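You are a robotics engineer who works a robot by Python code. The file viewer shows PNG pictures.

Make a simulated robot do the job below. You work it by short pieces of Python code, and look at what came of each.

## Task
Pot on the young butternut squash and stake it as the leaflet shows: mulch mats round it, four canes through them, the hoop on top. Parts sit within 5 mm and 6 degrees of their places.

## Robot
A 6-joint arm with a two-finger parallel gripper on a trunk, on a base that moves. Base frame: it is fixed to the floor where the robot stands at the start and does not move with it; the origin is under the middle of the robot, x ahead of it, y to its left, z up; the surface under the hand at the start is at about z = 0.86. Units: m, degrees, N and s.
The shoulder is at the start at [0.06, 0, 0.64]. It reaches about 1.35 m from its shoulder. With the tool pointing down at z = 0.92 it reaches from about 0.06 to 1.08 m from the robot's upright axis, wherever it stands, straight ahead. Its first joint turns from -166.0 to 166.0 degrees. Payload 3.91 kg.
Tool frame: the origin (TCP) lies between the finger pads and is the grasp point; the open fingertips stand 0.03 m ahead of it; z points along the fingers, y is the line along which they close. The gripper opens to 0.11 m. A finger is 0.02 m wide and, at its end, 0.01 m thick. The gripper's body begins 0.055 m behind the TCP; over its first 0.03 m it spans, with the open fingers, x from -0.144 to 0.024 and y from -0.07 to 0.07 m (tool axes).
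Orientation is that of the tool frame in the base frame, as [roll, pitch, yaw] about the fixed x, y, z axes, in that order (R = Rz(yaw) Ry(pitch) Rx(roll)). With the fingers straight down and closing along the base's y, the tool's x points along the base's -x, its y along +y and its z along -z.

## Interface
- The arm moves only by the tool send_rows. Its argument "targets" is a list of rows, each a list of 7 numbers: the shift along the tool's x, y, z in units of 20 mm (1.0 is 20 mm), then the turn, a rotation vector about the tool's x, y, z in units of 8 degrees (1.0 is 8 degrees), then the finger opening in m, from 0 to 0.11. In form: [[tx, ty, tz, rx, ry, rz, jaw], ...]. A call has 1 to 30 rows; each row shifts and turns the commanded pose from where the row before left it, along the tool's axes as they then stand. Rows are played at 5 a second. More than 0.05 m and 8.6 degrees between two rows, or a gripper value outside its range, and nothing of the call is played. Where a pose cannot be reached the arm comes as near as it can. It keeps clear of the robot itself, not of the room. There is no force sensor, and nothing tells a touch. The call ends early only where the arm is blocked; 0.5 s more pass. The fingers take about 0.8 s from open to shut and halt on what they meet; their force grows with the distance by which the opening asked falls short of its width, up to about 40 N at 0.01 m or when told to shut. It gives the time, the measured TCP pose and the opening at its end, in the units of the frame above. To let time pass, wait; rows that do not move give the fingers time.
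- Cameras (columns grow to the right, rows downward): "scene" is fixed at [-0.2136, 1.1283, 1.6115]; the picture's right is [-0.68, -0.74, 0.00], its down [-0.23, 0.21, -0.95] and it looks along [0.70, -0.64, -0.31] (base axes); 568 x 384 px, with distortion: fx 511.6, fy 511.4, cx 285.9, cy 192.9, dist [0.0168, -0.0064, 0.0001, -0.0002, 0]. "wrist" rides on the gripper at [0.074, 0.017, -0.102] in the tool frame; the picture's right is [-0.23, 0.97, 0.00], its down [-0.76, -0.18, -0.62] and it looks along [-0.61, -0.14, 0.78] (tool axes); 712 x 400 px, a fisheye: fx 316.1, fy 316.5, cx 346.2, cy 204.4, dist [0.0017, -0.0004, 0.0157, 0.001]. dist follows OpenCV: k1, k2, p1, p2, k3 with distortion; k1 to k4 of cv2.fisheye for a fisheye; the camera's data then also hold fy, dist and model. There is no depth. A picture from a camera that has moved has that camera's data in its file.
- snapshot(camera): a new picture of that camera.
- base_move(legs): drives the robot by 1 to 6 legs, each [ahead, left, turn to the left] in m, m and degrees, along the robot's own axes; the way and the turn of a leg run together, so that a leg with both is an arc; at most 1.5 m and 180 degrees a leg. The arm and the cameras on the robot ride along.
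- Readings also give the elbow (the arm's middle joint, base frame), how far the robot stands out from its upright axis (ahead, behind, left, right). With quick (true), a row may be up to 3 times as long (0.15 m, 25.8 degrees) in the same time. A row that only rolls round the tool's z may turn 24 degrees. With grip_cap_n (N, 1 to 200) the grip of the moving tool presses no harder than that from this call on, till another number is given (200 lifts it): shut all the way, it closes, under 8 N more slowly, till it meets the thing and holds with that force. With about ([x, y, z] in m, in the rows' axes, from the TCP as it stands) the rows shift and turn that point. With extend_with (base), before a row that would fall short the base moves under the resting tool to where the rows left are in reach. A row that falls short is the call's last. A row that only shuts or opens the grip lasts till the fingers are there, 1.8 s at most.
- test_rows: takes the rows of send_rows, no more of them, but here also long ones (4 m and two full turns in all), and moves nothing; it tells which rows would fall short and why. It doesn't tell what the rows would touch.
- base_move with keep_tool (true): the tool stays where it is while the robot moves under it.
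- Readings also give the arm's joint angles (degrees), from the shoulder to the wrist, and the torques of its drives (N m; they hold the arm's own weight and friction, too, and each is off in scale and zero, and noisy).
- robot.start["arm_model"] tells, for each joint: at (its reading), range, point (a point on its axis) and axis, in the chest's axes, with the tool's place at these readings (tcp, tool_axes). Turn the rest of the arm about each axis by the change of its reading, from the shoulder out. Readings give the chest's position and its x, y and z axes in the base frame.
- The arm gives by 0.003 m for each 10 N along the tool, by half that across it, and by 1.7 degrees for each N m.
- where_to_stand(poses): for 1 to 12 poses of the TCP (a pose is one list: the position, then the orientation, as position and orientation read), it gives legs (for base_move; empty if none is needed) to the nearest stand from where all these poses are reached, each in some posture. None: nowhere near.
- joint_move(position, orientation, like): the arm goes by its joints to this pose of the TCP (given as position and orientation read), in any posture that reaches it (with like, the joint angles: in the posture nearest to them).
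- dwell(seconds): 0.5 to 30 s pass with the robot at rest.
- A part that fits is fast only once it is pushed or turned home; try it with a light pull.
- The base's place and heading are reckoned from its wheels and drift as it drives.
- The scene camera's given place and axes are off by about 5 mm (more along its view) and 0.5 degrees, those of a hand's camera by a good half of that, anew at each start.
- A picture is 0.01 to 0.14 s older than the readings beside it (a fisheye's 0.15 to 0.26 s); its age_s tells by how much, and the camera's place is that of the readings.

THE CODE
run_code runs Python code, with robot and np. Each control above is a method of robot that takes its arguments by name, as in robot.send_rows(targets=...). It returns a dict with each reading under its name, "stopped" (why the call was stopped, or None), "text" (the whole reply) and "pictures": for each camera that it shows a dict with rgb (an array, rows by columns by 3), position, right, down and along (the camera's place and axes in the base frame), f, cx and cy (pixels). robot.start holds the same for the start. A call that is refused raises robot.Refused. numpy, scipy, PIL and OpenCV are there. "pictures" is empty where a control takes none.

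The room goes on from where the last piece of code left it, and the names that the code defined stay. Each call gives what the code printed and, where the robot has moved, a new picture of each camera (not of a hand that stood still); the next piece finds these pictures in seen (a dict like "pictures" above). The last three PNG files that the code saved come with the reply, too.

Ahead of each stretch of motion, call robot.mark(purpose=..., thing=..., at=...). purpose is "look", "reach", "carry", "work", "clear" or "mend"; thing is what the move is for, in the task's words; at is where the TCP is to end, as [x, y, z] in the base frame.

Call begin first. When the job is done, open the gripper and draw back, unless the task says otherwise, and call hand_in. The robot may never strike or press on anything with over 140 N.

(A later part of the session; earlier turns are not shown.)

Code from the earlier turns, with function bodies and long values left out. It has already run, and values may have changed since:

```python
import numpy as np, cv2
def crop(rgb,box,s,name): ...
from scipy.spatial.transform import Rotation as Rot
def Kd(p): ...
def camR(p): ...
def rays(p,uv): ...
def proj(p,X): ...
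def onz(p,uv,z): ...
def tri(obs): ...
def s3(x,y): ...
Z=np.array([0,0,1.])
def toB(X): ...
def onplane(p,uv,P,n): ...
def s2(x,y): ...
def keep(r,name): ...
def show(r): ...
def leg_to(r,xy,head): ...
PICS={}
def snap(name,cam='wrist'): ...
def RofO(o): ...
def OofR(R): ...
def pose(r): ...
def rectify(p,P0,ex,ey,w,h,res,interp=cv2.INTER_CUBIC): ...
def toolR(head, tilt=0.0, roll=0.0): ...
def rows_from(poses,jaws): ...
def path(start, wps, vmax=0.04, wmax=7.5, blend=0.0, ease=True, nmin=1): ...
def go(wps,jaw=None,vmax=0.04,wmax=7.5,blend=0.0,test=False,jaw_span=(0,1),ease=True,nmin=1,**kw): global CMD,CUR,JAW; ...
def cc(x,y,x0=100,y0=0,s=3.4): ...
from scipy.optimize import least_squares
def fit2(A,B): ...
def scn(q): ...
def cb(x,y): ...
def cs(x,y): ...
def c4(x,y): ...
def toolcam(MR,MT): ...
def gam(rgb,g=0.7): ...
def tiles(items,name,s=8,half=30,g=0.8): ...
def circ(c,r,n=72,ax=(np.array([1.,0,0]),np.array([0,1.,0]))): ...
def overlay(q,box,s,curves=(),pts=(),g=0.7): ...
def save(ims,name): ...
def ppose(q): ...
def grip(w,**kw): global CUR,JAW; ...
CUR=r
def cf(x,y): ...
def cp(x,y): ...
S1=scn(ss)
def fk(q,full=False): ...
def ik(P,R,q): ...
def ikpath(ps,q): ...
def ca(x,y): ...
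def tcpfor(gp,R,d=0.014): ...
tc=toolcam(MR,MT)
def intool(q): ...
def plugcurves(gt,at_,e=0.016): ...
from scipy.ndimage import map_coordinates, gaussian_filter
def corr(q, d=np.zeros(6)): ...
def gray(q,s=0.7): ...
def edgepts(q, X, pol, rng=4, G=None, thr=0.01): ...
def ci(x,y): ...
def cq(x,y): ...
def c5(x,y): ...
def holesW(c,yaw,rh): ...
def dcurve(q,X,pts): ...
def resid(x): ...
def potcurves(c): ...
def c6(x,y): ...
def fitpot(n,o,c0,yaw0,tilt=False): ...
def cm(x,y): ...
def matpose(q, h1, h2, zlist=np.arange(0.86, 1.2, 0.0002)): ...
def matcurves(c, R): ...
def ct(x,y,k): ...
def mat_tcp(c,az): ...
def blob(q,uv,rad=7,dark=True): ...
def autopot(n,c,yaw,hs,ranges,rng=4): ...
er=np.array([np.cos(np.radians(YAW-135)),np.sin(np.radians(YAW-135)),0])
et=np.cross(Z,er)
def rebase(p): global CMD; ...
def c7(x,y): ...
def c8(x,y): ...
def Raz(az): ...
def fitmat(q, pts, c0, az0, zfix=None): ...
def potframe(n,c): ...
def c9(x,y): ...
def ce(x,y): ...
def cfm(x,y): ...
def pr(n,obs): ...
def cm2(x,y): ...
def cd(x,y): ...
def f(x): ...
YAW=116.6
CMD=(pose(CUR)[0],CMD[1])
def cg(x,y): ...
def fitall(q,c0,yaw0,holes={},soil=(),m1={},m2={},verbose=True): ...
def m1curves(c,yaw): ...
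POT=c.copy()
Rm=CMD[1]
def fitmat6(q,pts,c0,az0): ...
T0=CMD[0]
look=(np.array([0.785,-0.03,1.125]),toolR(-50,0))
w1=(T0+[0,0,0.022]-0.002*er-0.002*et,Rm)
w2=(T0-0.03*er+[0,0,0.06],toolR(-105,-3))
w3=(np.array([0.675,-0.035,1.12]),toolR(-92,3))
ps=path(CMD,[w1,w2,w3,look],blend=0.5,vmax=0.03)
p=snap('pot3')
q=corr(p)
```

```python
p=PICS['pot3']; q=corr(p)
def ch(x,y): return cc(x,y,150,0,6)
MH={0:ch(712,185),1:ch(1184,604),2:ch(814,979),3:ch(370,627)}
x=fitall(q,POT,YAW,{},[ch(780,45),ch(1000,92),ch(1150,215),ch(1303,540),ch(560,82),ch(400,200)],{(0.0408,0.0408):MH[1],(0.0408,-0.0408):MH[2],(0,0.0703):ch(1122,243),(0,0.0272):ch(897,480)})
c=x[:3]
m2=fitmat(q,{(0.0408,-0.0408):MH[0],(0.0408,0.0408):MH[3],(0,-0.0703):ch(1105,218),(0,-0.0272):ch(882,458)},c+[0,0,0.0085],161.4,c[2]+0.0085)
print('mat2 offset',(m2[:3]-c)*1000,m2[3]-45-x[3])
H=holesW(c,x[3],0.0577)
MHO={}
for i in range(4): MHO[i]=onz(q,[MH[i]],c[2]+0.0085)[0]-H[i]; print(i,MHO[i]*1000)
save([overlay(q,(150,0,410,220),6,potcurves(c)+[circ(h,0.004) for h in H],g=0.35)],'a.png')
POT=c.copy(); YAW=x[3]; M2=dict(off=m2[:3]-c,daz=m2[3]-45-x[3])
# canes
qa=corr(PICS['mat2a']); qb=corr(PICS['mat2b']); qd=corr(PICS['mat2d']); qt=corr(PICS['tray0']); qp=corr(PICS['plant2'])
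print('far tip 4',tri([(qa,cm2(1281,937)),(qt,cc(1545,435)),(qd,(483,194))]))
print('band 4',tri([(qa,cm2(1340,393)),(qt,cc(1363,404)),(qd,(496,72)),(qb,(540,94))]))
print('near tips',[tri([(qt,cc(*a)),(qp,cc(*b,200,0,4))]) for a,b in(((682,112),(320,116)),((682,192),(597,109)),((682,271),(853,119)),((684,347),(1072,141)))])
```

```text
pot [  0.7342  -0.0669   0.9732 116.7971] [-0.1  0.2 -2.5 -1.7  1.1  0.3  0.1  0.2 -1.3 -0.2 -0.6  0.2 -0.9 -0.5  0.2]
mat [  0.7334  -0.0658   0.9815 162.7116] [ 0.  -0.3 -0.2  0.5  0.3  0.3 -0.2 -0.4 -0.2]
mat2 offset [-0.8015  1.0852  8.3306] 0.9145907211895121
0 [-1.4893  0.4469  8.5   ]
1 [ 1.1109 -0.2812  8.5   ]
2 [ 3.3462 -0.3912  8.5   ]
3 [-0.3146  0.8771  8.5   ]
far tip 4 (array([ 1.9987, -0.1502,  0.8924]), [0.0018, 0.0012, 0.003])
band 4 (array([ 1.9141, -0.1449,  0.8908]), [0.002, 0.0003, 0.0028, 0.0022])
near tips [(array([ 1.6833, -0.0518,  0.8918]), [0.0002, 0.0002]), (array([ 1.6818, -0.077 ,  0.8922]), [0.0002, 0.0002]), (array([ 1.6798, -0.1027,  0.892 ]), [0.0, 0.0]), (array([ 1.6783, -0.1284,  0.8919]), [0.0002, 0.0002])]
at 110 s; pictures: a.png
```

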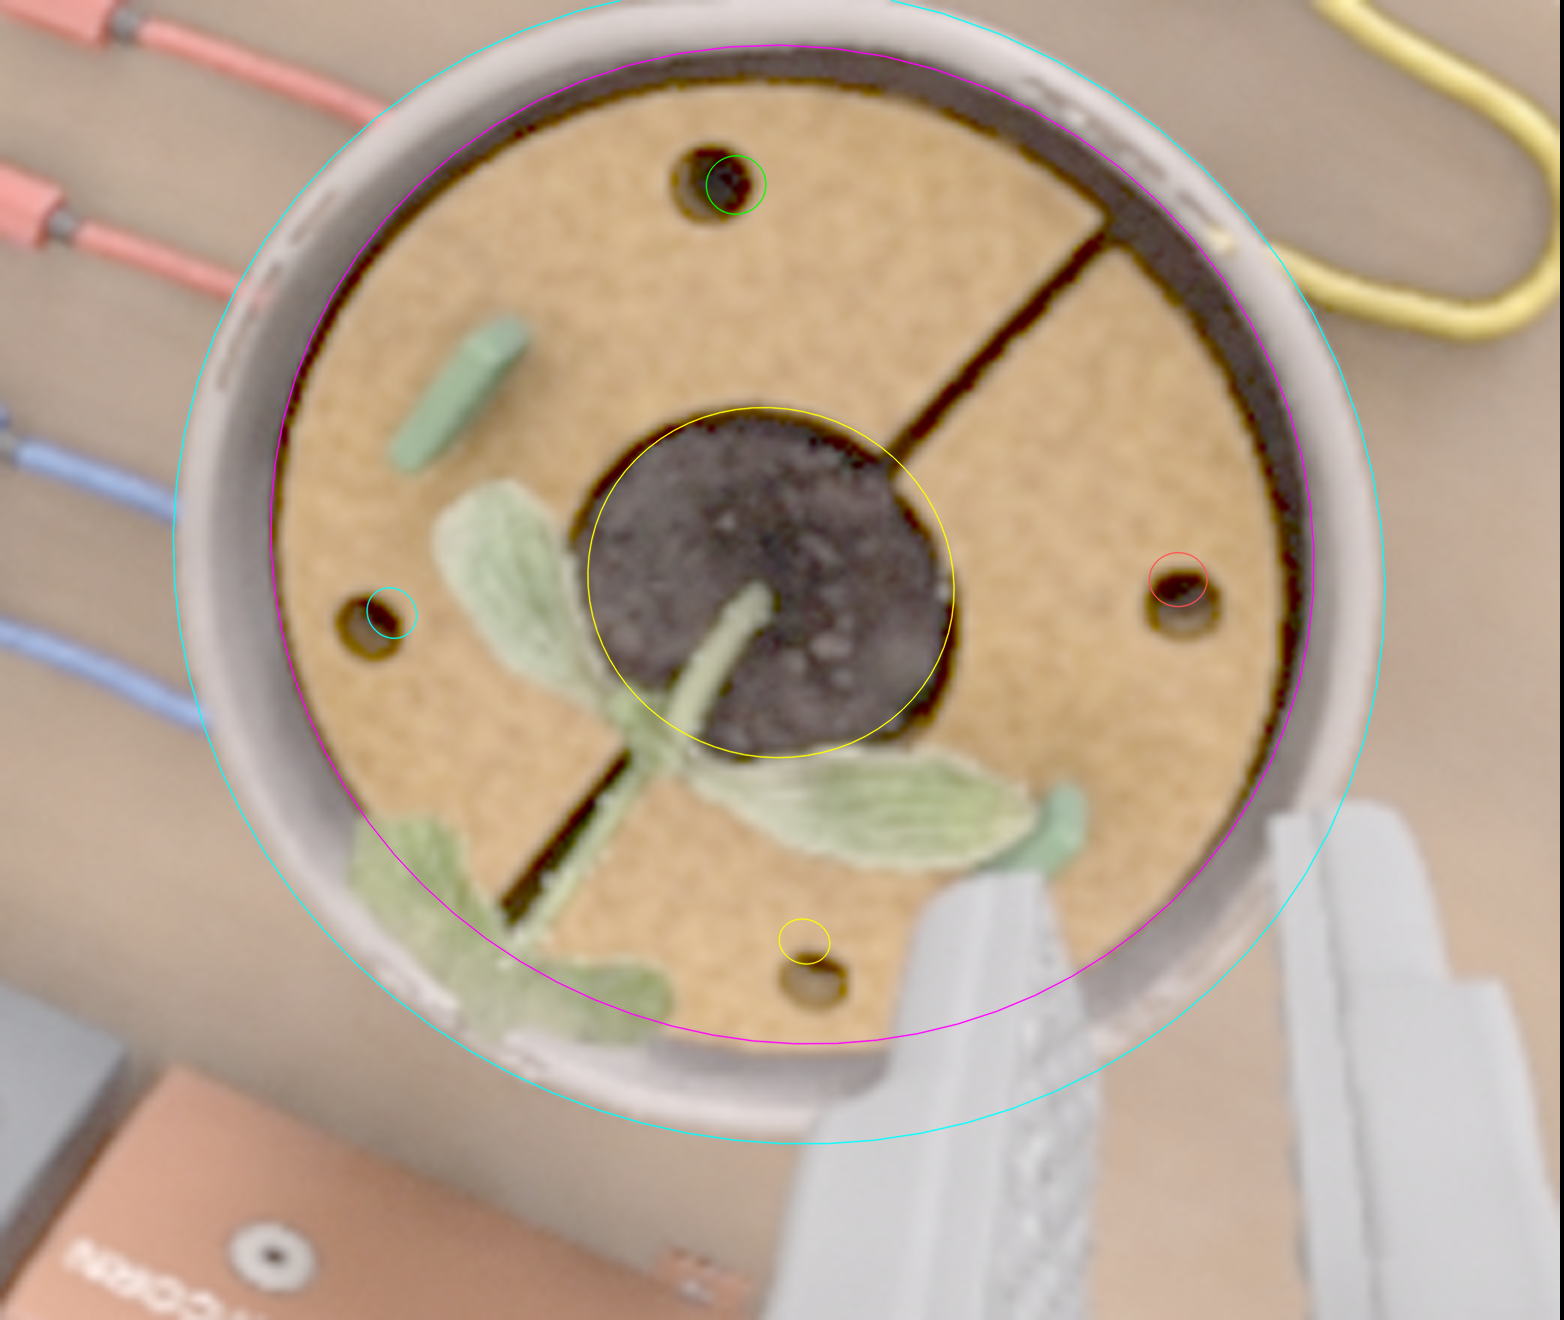

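```python
CT=[np.array(k) for k in([1.6833,-0.0518,0.892],[1.6818,-0.077,0.892],[1.6798,-0.1027,0.892],[1.6783,-0.1284,0.892])]
CAZ=-3.8; cu=np.array([np.cos(np.radians(CAZ)),np.sin(np.radians(CAZ)),0]); cv=np.cross(Z,cu)
TILT=38; DG=0.015; LG=0.18
Rc=toolR(CAZ,TILT)
def cane_pick(i): return CT[i]+(0.32-LG)*cu-DG*Rc[:,2],Rc
POT=np.array([0.7335,-0.067,0.970]); HW=holesW(POT,116.6,0.0577); print(HW)
def cane_at(tip,psi): R=toolR(psi,TILT-90); return np.array(tip)+[0,0,LG]-DG*R[:,2],R
for psi in(-15,-8,0,8):
    for h,zt in((3,1.085),(3,0.905),(2,1.0),(1,1.0),(1,0.905),(0,0.905)):
        T=cane_at([*HW[h][:2],zt],psi); qq,e=ik(*T,[60,0,0,80,-40,70,-140]); pts=fk(qq,True)[2]; print(psi,h,zt,np.round(qq,0),round(e,4),np.round(pts[5],3))
qq,e=ik(*cane_pick(0),[-45,10,0,90,30,60,-60]); print(np.round(qq))
qq,e=ik(*cane_pick(3),[-45,10,0,90,30,60,-60]); print(np.round(qq))
# shelf front edge from earlier wrist pictures
crop(PICS['fall6']['rgb'],(560,130,712,360),5,'a.png'); crop(PICS['mat2f']['rgb'],(0,0,712,400),1,'b.png')
print(S1['position'])
for z in(1.40,1.41,1.42): print(z,onz(S1,[s3(1440,308),s3(568,192),s3(1440,328)],z))
```

```text
[[ 0.7077 -0.0154  0.97  ]
 [ 0.7851 -0.0412  0.97  ]
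 [ 0.7593 -0.1186  0.97  ]
 [ 0.6819 -0.0928  0.97  ]]
-15 3 1.085 [  42.   18.    0.   54.  -44.   80. -123.] 0.0 [ 0.849 -0.138  1.4  ]
-15 3 0.905 [  42.   14.    0.   79.  -49.   65. -107.] 0.0 [ 0.849 -0.138  1.22 ]
-15 2 1.0 [  36.   12.    0.   72.  -48.   76. -110.] 0.0 [ 0.927 -0.163  1.315]
-15 1 1.0 [  38.    4.    0.   82.  -48.   72. -110.] 0.0 [ 0.953 -0.086  1.315]
-15 1 0.905 [  38.    3.    0.   93.  -51.   66. -102.] 0.0 [ 0.953 -0.086  1.22 ]
-15 0 0.905 [  45.    7.    0.   88.  -49.   61. -107.] 0.0 [ 0.875 -0.06   1.22 ]
-8 3 1.085 [  42.   16.    0.   57.  -41.   74. -128.] 0.0 [ 0.854 -0.117  1.4  ]
-8 3 0.905 [  42.   12.    0.   82.  -47.   59. -112.] 0.0 [ 0.854 -0.117  1.22 ]
-8 2 1.0 [  36.   10.    0.   75.  -46.   69. -115.] 0.0 [ 0.931 -0.143  1.315]
-8 1 1.0 [  39.    2.    0.   84.  -45.   66. -116.] 0.0 [ 0.957 -0.065  1.315]
-8 1 0.905 [  39.    1.    0.   95.  -49.   60. -108.] 0.0 [ 0.957 -0.065  1.22 ]
-8 0 0.905 [  46.    5.    0.   90.  -47.   55. -114.] 0.0 [ 0.879 -0.039  1.22 ]
0 3 1.085 [  44.   14.    0.   60.  -36.   68. -135.] 0.0 [ 0.855 -0.093  1.4  ]
0 3 0.905 [  44.   10.    0.   84.  -43.   52. -120.] 0.0 [ 0.855 -0.093  1.22 ]
0 2 1.0 [  38.    8.    0.   77.  -42.   63. -122.] 0.0 [ 0.933 -0.119  1.315]
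0 1 1.0 [  41.    0.    0.   86.  -41.   60. -124.] 0.0 [ 0.958 -0.041  1.315]
0 1 0.905 [  41.   -0.    0.   97.  -46.   53. -115.] 0.0 [ 0.958 -0.041  1.22 ]
0 0 0.905 [  47.    3.    0.   92.  -42.   48. -122.] 0.0 [ 0.881 -0.015  1.22 ]
8 3 1.085 [  45.   12.    0.   62.  -29.   62. -143.] 0.0 [ 0.854 -0.069  1.4  ]
8 3 0.905 [  45.    9.    0.   86.  -38.   45. -129.] 0.0 [ 0.854 -0.069  1.22 ]
8 2 1.0 [  39.    6.    0.   79.  -37.   56. -130.] 0.0 [ 0.931 -0.094  1.315]
8 1 1.0 [  42.   -1.    0.   88.  -36.   54. -133.] 0.0 [ 0.957 -0.017  1.315]
8 1 0.905 [  42.   -2.    0.   98.  -41.   46. -125.] 0.0 [ 0.957 -0.017  1.22 ]
8 0 0.905 [  49.    2.    0.   94.  -36.   42. -133.] 0.0 [0.879 0.009 1.22 ]
[-39.  -3.   0. 115.  39.  48. -72.]
[-35.   3.   0. 109.  40.  51. -76.]
[-0.2836  1.0884  1.6115]
1.4 [[ 0.4857 -0.2921  1.4   ]
 [ 2.3875 -0.4449  1.4   ]
 [ 0.4207 -0.1794  1.4   ]]
1.41 [[ 0.4494 -0.2269  1.41  ]
 [ 2.2612 -0.3724  1.41  ]
 [ 0.3874 -0.1194  1.41  ]]
1.42 [[ 0.413  -0.1616  1.42  ]
 [ 2.1349 -0.2999  1.42  ]
 [ 0.3541 -0.0595  1.42  ]]
at 110 s; pictures: a.png, b.png
```

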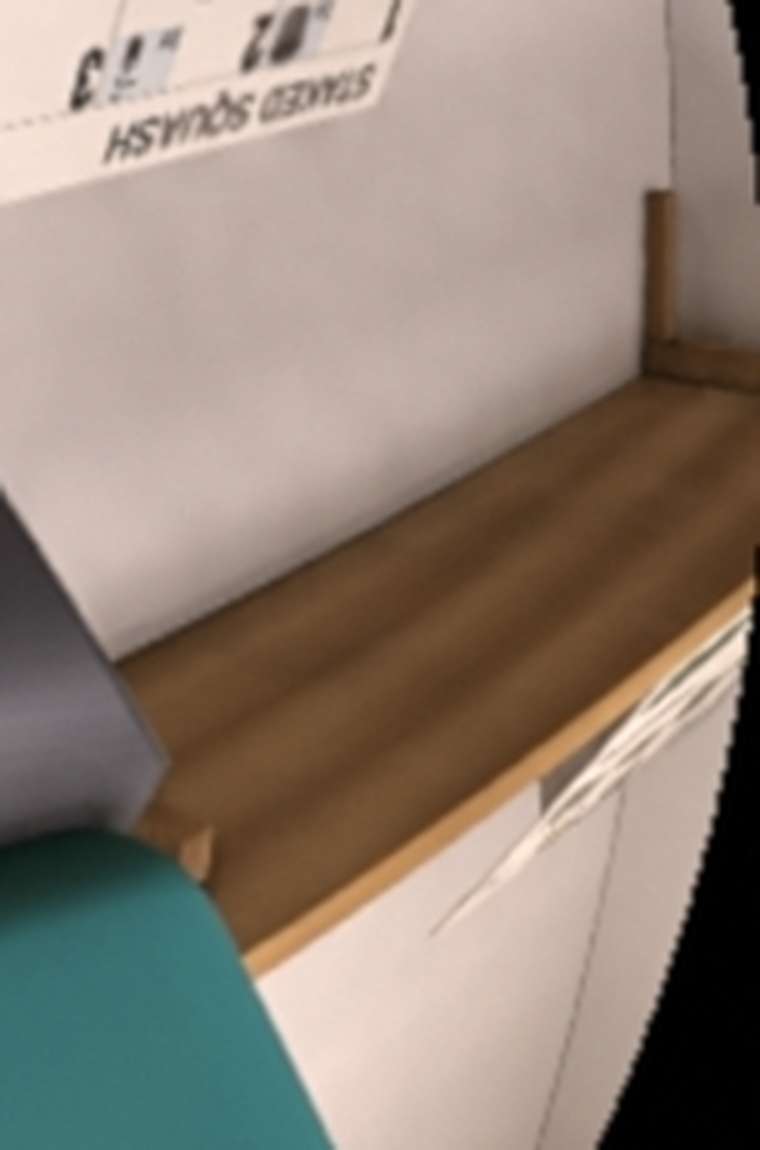

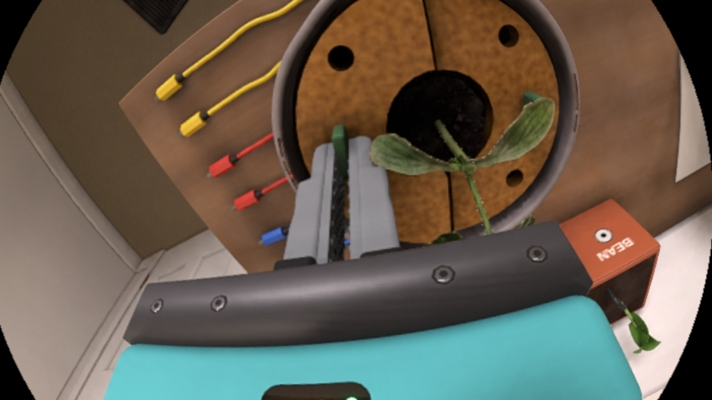

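```python
CMD=(pose(CUR)[0],toolR(-50,0))
T=cane_pick(0); pre=(T[0]+[0,0,0.045],Rc); print(T[0])
robot.mark(purpose="reach",thing="cane",at=T[0].tolist())
r=go([(np.array([1.66,-0.05,1.02]),toolR(-8,33)),pre],jaw=0.032,jaw_span=(0.5,0.7),blend=2,vmax=0.045)
p=snap('c0a'); q=corr(p); print(ppose(p)[0],OofR(ppose(p)[1]))
def canecurves(CT_,cu_,n=(0,1,2,3)):
    out=[];pts=[]
    for i in n:
        out.append(CT_[i]+np.linspace(0,0.32,40)[:,None]*cu_); pts+=[CT_[i]+s_*cu_ for s_ in(0,0.08,0.16,0.24,0.32)]
    return out,pts
cs_,pts=canecurves(CT,cu)
save([overlay(q,(130,0,460,270),4.5,cs_,pts=[k for k in pts if 0<proj(q,[k])[0][1]<270],g=0.7)],'a.png')
```

```text
[ 1.8138 -0.0605  0.9038]
None pos [1.8162, -0.0616, 0.943] ori [179.4, 37.8, 175.7] w 0.032 base [1.37, 0.4447, -93.1]
 j [-39.4, -3.6, 0.0, 111.8, 37.0, 51.6, -68.0] tq [-3.07, -21.81, 2.41, -18.31, 0.36, -0.03, -0.22]
 n 25 err mm [ 2.4224 -1.1337 -5.8202] deg [ 0.4864  0.1661 -0.1314]
[ 1.8146 -0.0619  0.9436] [179.3541  37.8553 175.6069]
at 116 s; pictures: scene, wrist, a.png
```

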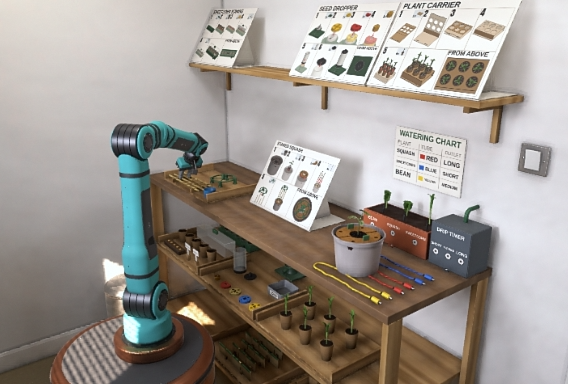

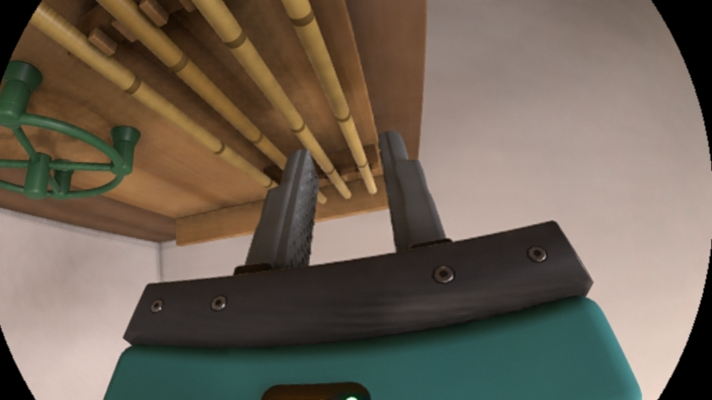

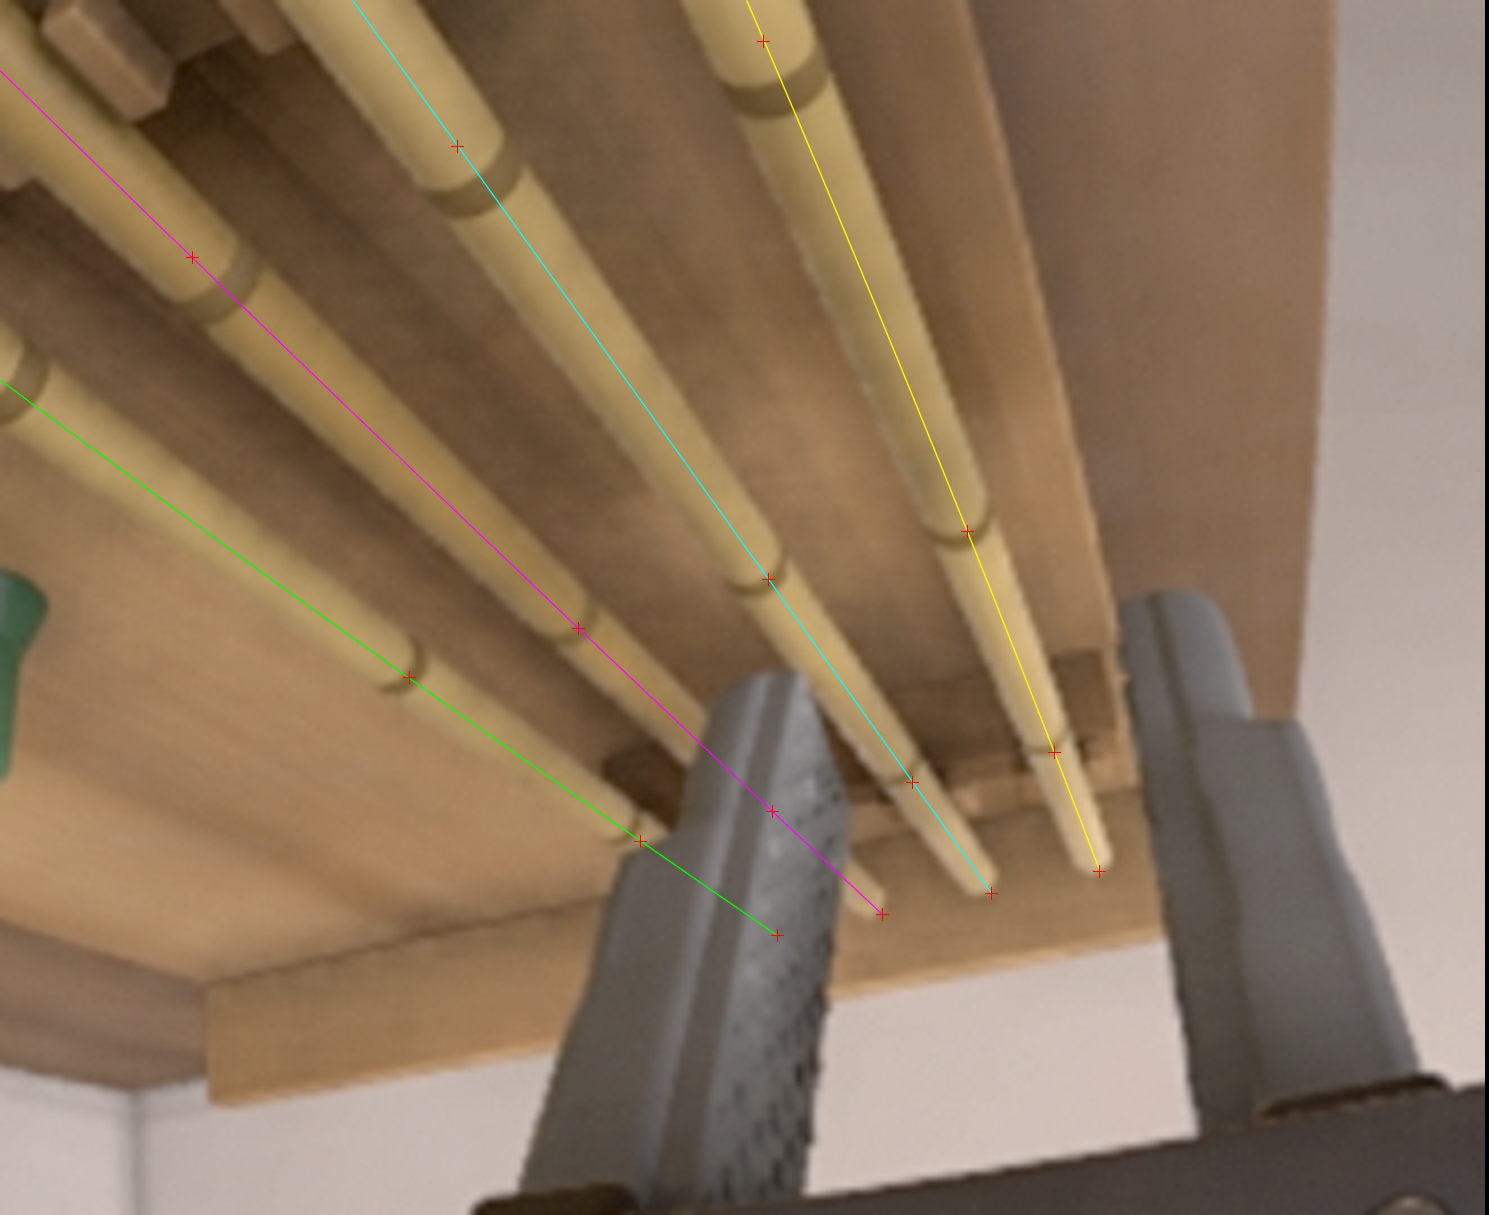

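```python
rebase(p)
T=cane_pick(0)
r=go([T],jaw=0.018,jaw_span=(0,0.5),vmax=0.016)
p=snap('c0b'); q=corr(p); print(ppose(p)[0],OofR(ppose(p)[1]))
BANDS=(0.085,0.16,0.235)
def canecurves(CT_,cu_,n=(0,1,2,3)):
    out=[];pts=[]
    for i in n:
        out.append(CT_[i]+np.linspace(0.03,0.32,60)[:,None]*cu_); pts+=[CT_[i]+s_*cu_ for s_ in BANDS+(0.32,)]
    return out,pts
cs_,pts=canecurves(CT,cu)
save([overlay(q,(60,0,460,270),4,cs_,pts=[k for k in pts if 0<proj(q,[k])[0][1]<270],g=0.7)],'a.png')
```

```text
None pos [1.8152, -0.0581, 0.9045] ori [-179.9, 37.8, 176.2] w 0.0177 base [1.37, 0.4447, -93.1]
 j [-39.7, -2.9, 0.0, 115.3, 38.9, 47.8, -71.2] tq [-3.31, -20.79, 2.91, -18.67, 0.31, -0.15, -0.35]
 n 4 err mm [1.4224 2.3663 0.6798] deg [-0.0655  0.2048 -0.0614]
[ 1.8141 -0.0591  0.9057] [-179.9773   37.8227  176.043 ]
at 118 s; pictures: scene, wrist, a.png
```

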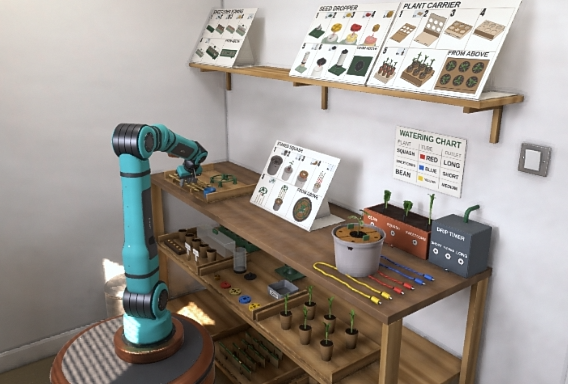

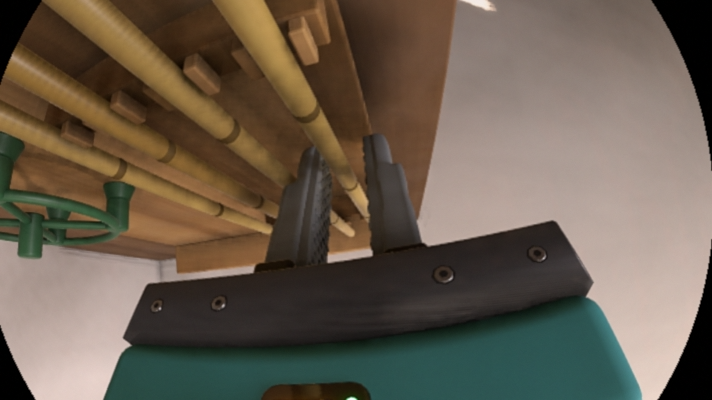

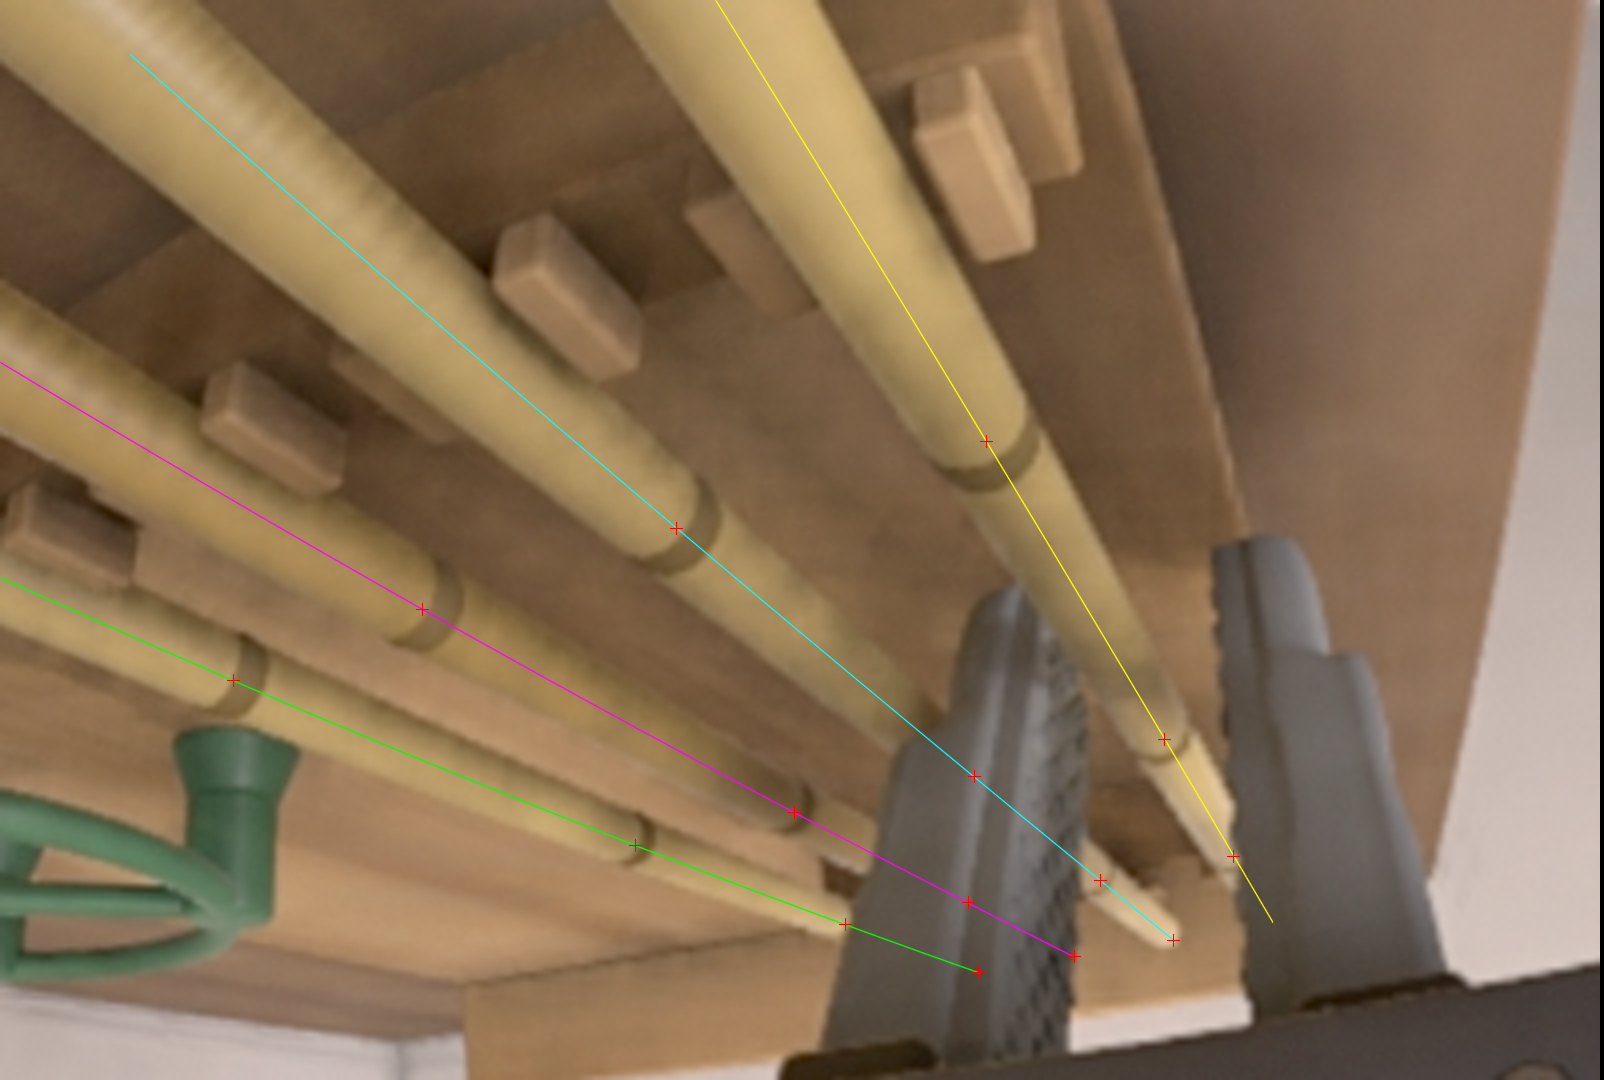

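```python
r=grip(0.0,grip_cap_n=200)
snap('c0c')
robot.mark(purpose="carry",thing="cane",at=cane_at([*HW[3][:2],0.99],5)[0].tolist())
r=go([(CMD[0]+[0,0,0.045],Rc)],vmax=0.02)
p=snap('c0d')
def sil(q,A,u,s,rad):
    X=A+np.outer(s,u); v=X-q['position']; n=np.cross(u,v); n/=np.linalg.norm(n,axis=1)[:,None]
    w=v-np.outer(v@u,u); D=np.linalg.norm(w,axis=1)[:,None]; w/=D; k=rad/D
    return [X+sg*rad*np.sqrt(1-k**2)*n-rad*k*w for sg in(1,-1)],X
def yellow(q):
    a=q['rgb'].astype(float); return gaussian_filter((a[...,1]-a[...,2])/(a.sum(2)/3+8)*0.6+ (a[...,1]-0.75*a[...,0])/(a.sum(2)/3+8)*1.5,0.6)
def silpts(q,A,u,s,rad,G,rng=4,thr=0.01,mask=None):
    (S1_,S2_),X=sil(q,A,u,s,rad); c=proj(q,X); out=[]
    for sg,S_ in enumerate((S1_,S2_)):
        uv=proj(q,S_); t=np.gradient(uv,axis=0); t/=np.linalg.norm(t,axis=1)[:,None]; n=np.c_[t[:,1],-t[:,0]]; n*=np.sign(((uv-c)*n).sum(1))[:,None]
        ss_=np.arange(-rng,rng+.01,0.25)
        for i in range(len(uv)):
            pts=uv[i]+ss_[:,None]*n[i]
            if pts.min()<2 or (mask is not None and not mask(uv[i])): continue
            v=np.mean([map_coordinates(G,(pts+k*t[i])[:,::-1].T,order=1) for k in(-2,-1,0,1,2)],0); g=-np.gradient(gaussian_filter(v,2),0.25); k=np.argmax(g)
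            if g[k]<thr or k in(0,len(ss_)-1): continue
            dk=0.5*(g[k-1]-g[k+1])/(g[k-1]-2*g[k]+g[k+1]); out.append(uv[i]+(ss_[k]+dk*0.25)*n[i])
    return np.array(out)
def raydist(q,uv,A,u):
    rr=rays(q,uv); n=np.cross(rr,u); nn=np.linalg.norm(n,axis=1); d=np.abs((n/nn[:,None])@(A-q['position']))
    # distance along the ray to the closest point
    w=A-q['position']; t=(rr@w-(rr@u)*(u@w))/nn**2
    return d,t
q=corr(PICS['c0b']); G=gray(q,0.5)
E=[silpts(q,CT[i],cu,np.r_[np.linspace(0.02,0.052,10),np.linspace(0.092,[0.115,0.115,0.15,0.2][i],14)] if i else np.r_[np.linspace(0.02,0.08,30),np.linspace(0.092,0.11,6),np.linspace(0.17,0.2,5)],0.004,yellow(q),4,0.01) for i in range(4)]
im=overlay(q,(60,0,460,270),4)
for e in E:
    for k in e: cv2.circle(im,(int((k[0]-60+.5)*4),int((k[1]+.5)*4)),2,(255,0,0),-1)
save([im],'a.png')
save([overlay(PICS[k],(200,0,430,270),2.6) for k in('c0b','c0c','c0d')],'b.png')
```

```text
None pos [1.8154, -0.0591, 0.9038] ori [180.0, 37.8, 176.2] w 0.0063 base [1.37, 0.4446, -93.1]
 j [-39.6, -2.9, 0.0, 115.4, 38.9, 47.8, -71.3] tq [-3.36, -21.11, 2.42, -18.83, 0.32, 0.18, -0.28]
None pos [1.8139, -0.0576, 0.9479] ori [180.0, 37.7, 176.2] w 0.0063 base [1.37, 0.4447, -93.1]
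 j [-39.6, -4.2, 0.0, 111.9, 36.4, 51.6, -67.5] tq [-2.75, -20.28, 2.1, -18.91, 0.37, -0.05, -0.2]
 n 4 err mm [ 0.1224  2.8663 -0.9202] deg [ 0.0199  0.2993 -0.    ]
at 119 s; pictures: scene, wrist, a.png, b.png
```

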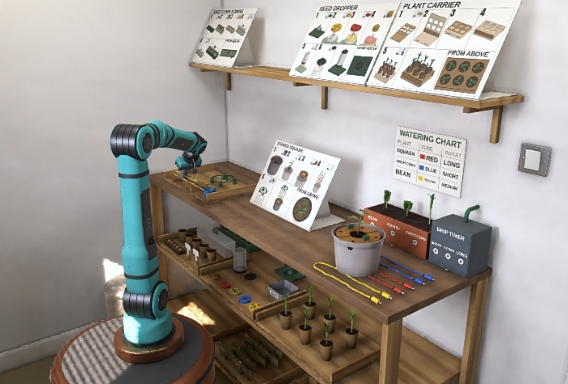

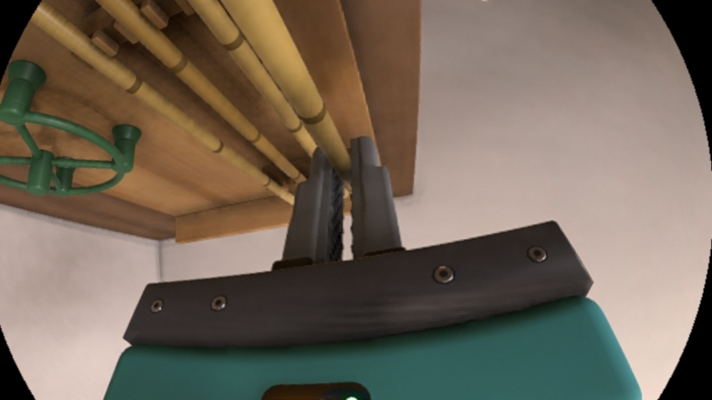

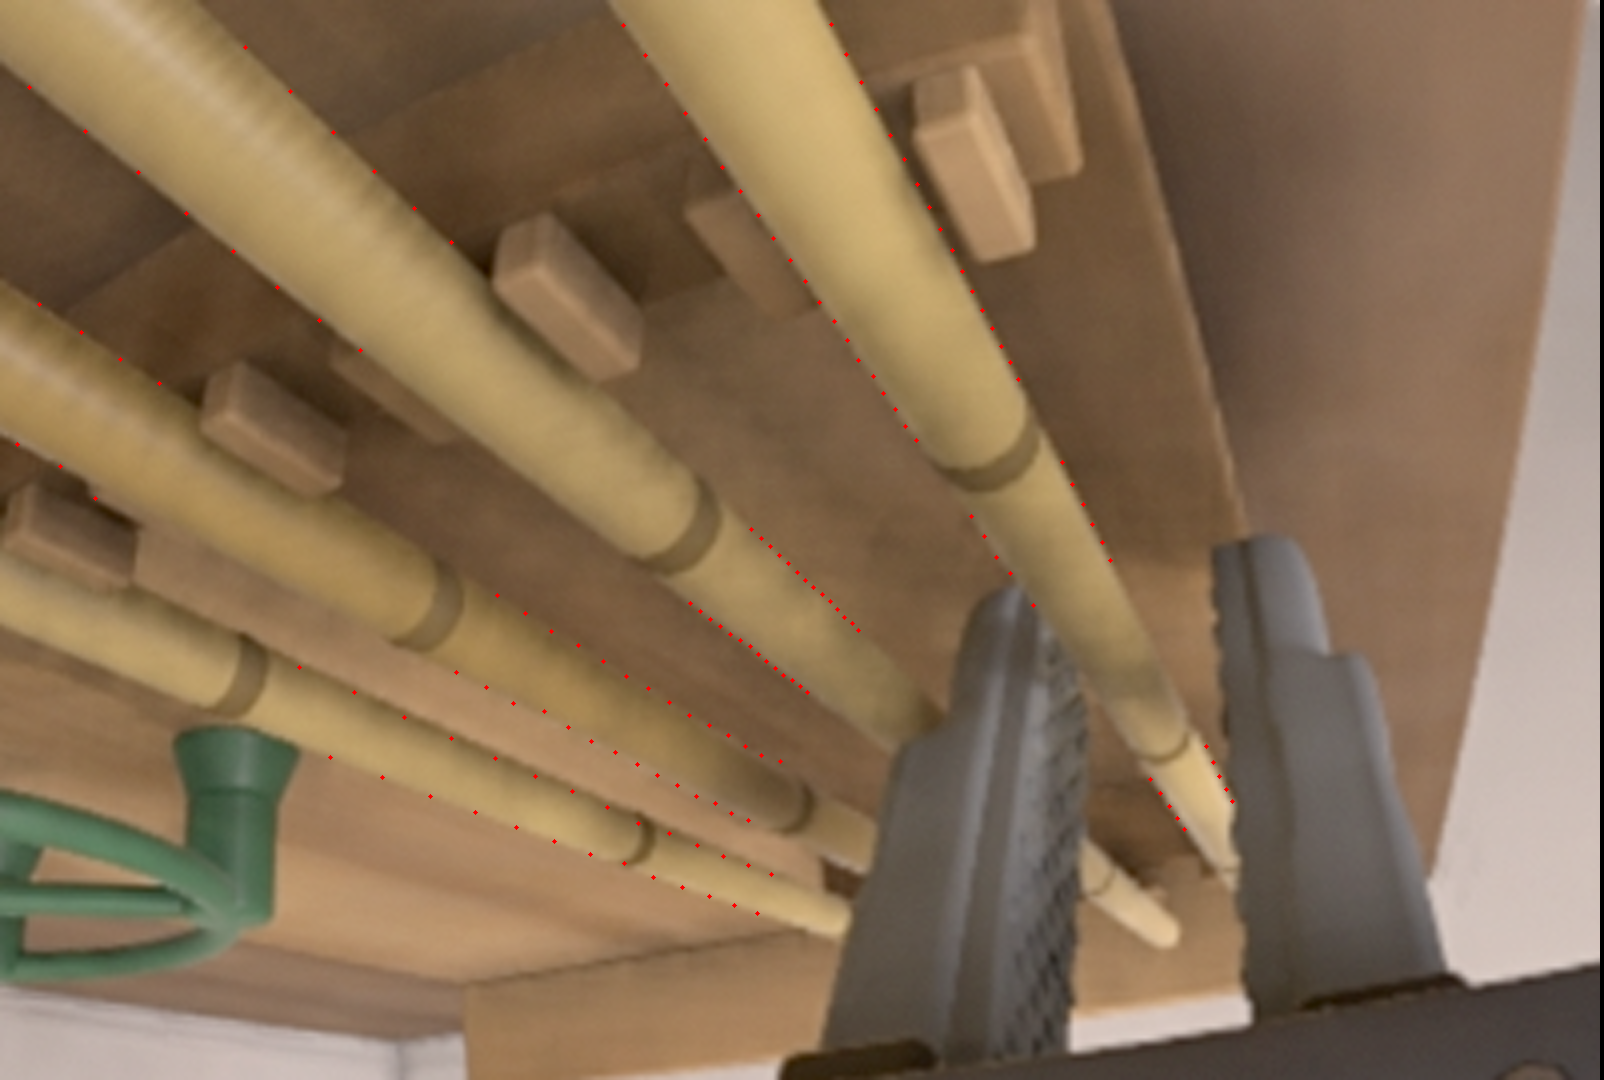

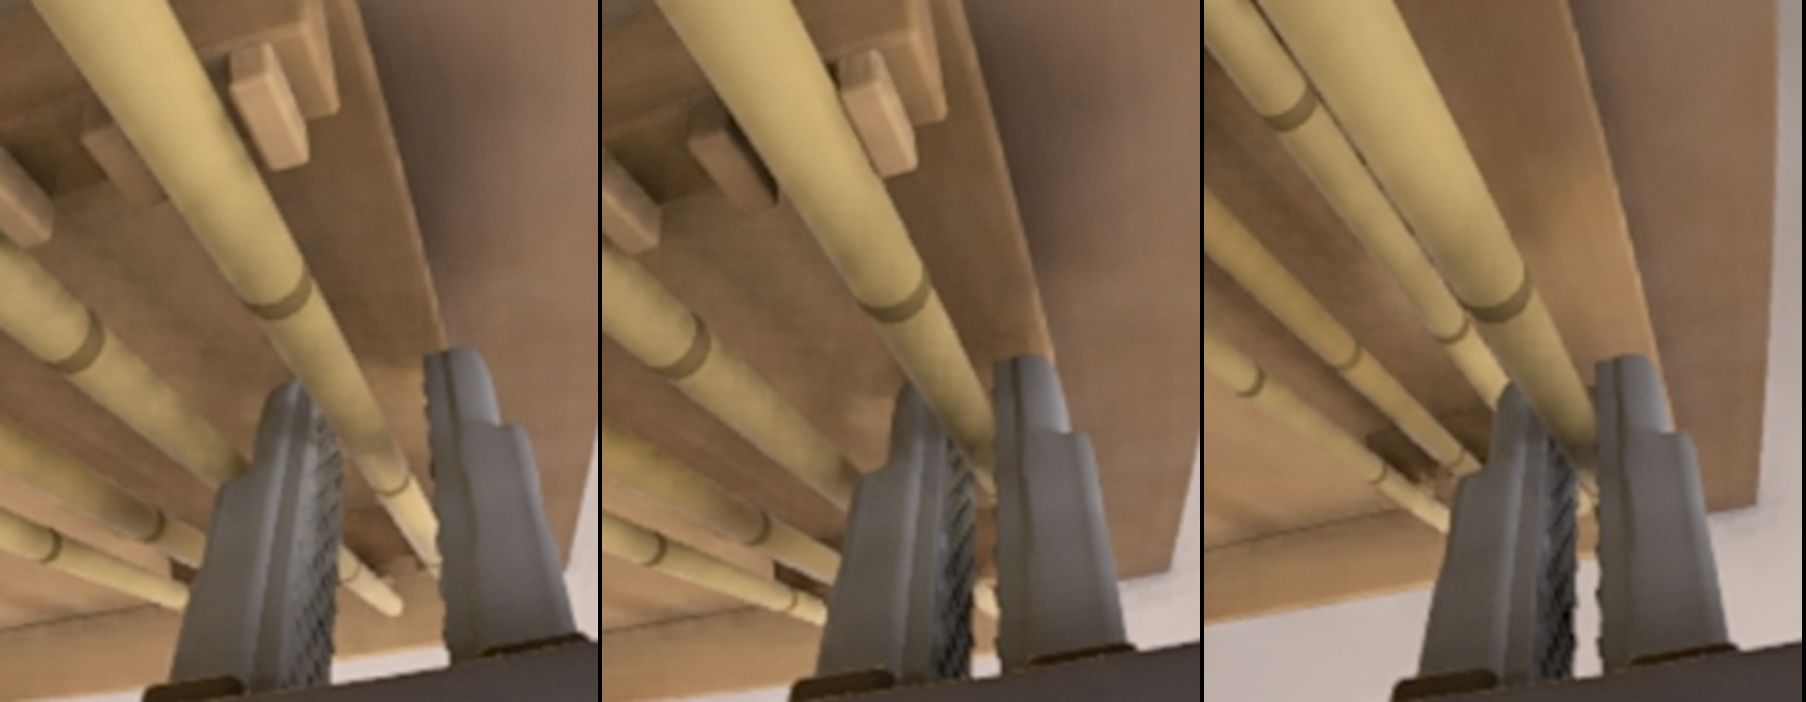

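```python
def lum(q): return gaussian_filter(q['rgb'].astype(float)@[0.0,1.0,0.0]/255,0.5)
def fingermask(uv):
    u_,v_=uv
    if u_<40 or v_<3: return False
    if v_>132 and 312-(v_-140)*0.36<u_<385+(v_-140)*0.3: return False
    return True
def fit_rack(n,held,others,verbose=True):
    pic=PICS[n]; P,R=ppose(pic); q=intool(pic); G=lum(pic)
    u0=R.T@cu; v0=R.T@cv; n0=R.T@Z; A0={i:R.T@(CT[i]-P) for i in [held]+others}
    A0[held]=A0[held]-v0*((A0[held]+0.14*u0)[1]); ids=[held]+others
    def lines(x):
        Rr=Rot.from_rotvec(x[0]*v0+x[1]*u0+x[2]*n0).as_matrix(); piv=A0[held]+0.14*u0; out={}
        for k,i in enumerate(ids):
            u=Rr@Rot.from_rotvec(x[6+2*k]*n0).as_matrix()@u0; M=piv+Rr@(A0[i]+0.14*u0-piv+x[3]*n0+x[5+2*k]*v0); out[i]=(M-0.14*u,u)
        return out
    x=np.r_[0,0,0,0,0.0039,np.zeros(2*len(ids))]
    for it,rng in enumerate((6,3,2)):
        Ln=lines(x); E={}
        for i in ids:
            s_=np.r_[np.linspace(0.015,0.054,14),np.linspace(0.092,0.153,14),np.linspace(0.167,0.23,8)] if i!=held else np.r_[np.linspace(0.02,0.054,20),np.linspace(0.072,0.08,3),np.linspace(0.092,0.11,8)]
            E[i]=silpts(q,*Ln[i],s_,x[4],G if it else yellow(pic),rng,0.012,fingermask)
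        def f(x):
            Ln=lines(x); res=[]
            for i in ids:
                d,t=raydist(q,E[i],*Ln[i]); res+=list((d-x[4])/t*316)
            for k,i in enumerate(ids):
                res.append(x[6+2*k]/np.radians(0.03 if i!=held else 0.5)); res.append(x[5+2*k]/(0.0005 if i!=held else 0.002) if (i==held or k==1) and 0 else 0)
            if len(ids)>2: res+=[(x[5+2*k]-x[7])/0.0002 for k in range(2,len(ids))]
            res+=[x[1]/np.radians(0.3),x[0]/np.radians(0.3),(x[4]-RCANE)/RSIG]
            return np.array(res)
        s=least_squares(f,x,x_scale=1e-3,loss='soft_l1',f_scale=0.5); x=s.x
    A,u=lines(x)[held]
    if verbose: print(n,'pitch,roll,yaw',np.degrees(x[:3]),'dz',x[3],'r',x[4],'lat',x[5::2],'yaws',np.degrees(x[6::2]),'rms',np.sqrt(np.median(s.fun**2)),[len(E[i]) for i in ids])
    return A,u,lines(x),E
RCANE=0.0039; RSIG=0.0005
A,u,Ln,E=fit_rack('c0c',0,[1,2,3])
def along_fix(A,u,pic,band_uv):
    # slide A along u so that the first band's top lies on its pixel
    q=intool(pic); w=q['position']-A; w-=u*(w@u); w/=np.linalg.norm(w)
    X=onplane(q,[band_uv],A+0.004*w,w)[0]; return A+u*((X-A)@u-0.085)
def c26(x,y,k): return cc(x-602*k,y,200,0,2.6)
A=along_fix(A,u,PICS['c0c'],c26(903,311,1)); tipT=A+0.32*u
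print('A',A,'u',u,'theta',np.degrees(np.arctan2(-u[0],u[2])),'tip',tipT,'grip y',(A+0.14*u))
print('nominal tip',np.array([0,0,DG])+LG*(Rc.T@cu))
im=overlay(intool(PICS['c0c']),(40,0,440,270),4,[k for i in Ln for k in sil(tc,*Ln[i],np.linspace(0.01,0.32,80),0.0039)[0]])
save([im],'a.png')
```

```text
c0c pitch,roll,yaw [ 0.4351  0.6481 -0.4072] dz 0.0012707267191637654 r 0.0037435905928507704 lat [0.0007 0.0013 0.0022 0.0013] yaws [ 0.2844  0.0012 -0.0025  0.0006] rms 0.2880560495225034 [26, 39, 30, 48]
A [ 0.1133  0.0006 -0.0742] u [-0.7856  0.0008  0.6188] theta 51.77362521804785 tip [-0.1381  0.0009  0.1238] grip y [0.0033 0.0007 0.0124]
nominal tip [-0.1418 -0.      0.1258]
at 119 s; pictures: a.png
```

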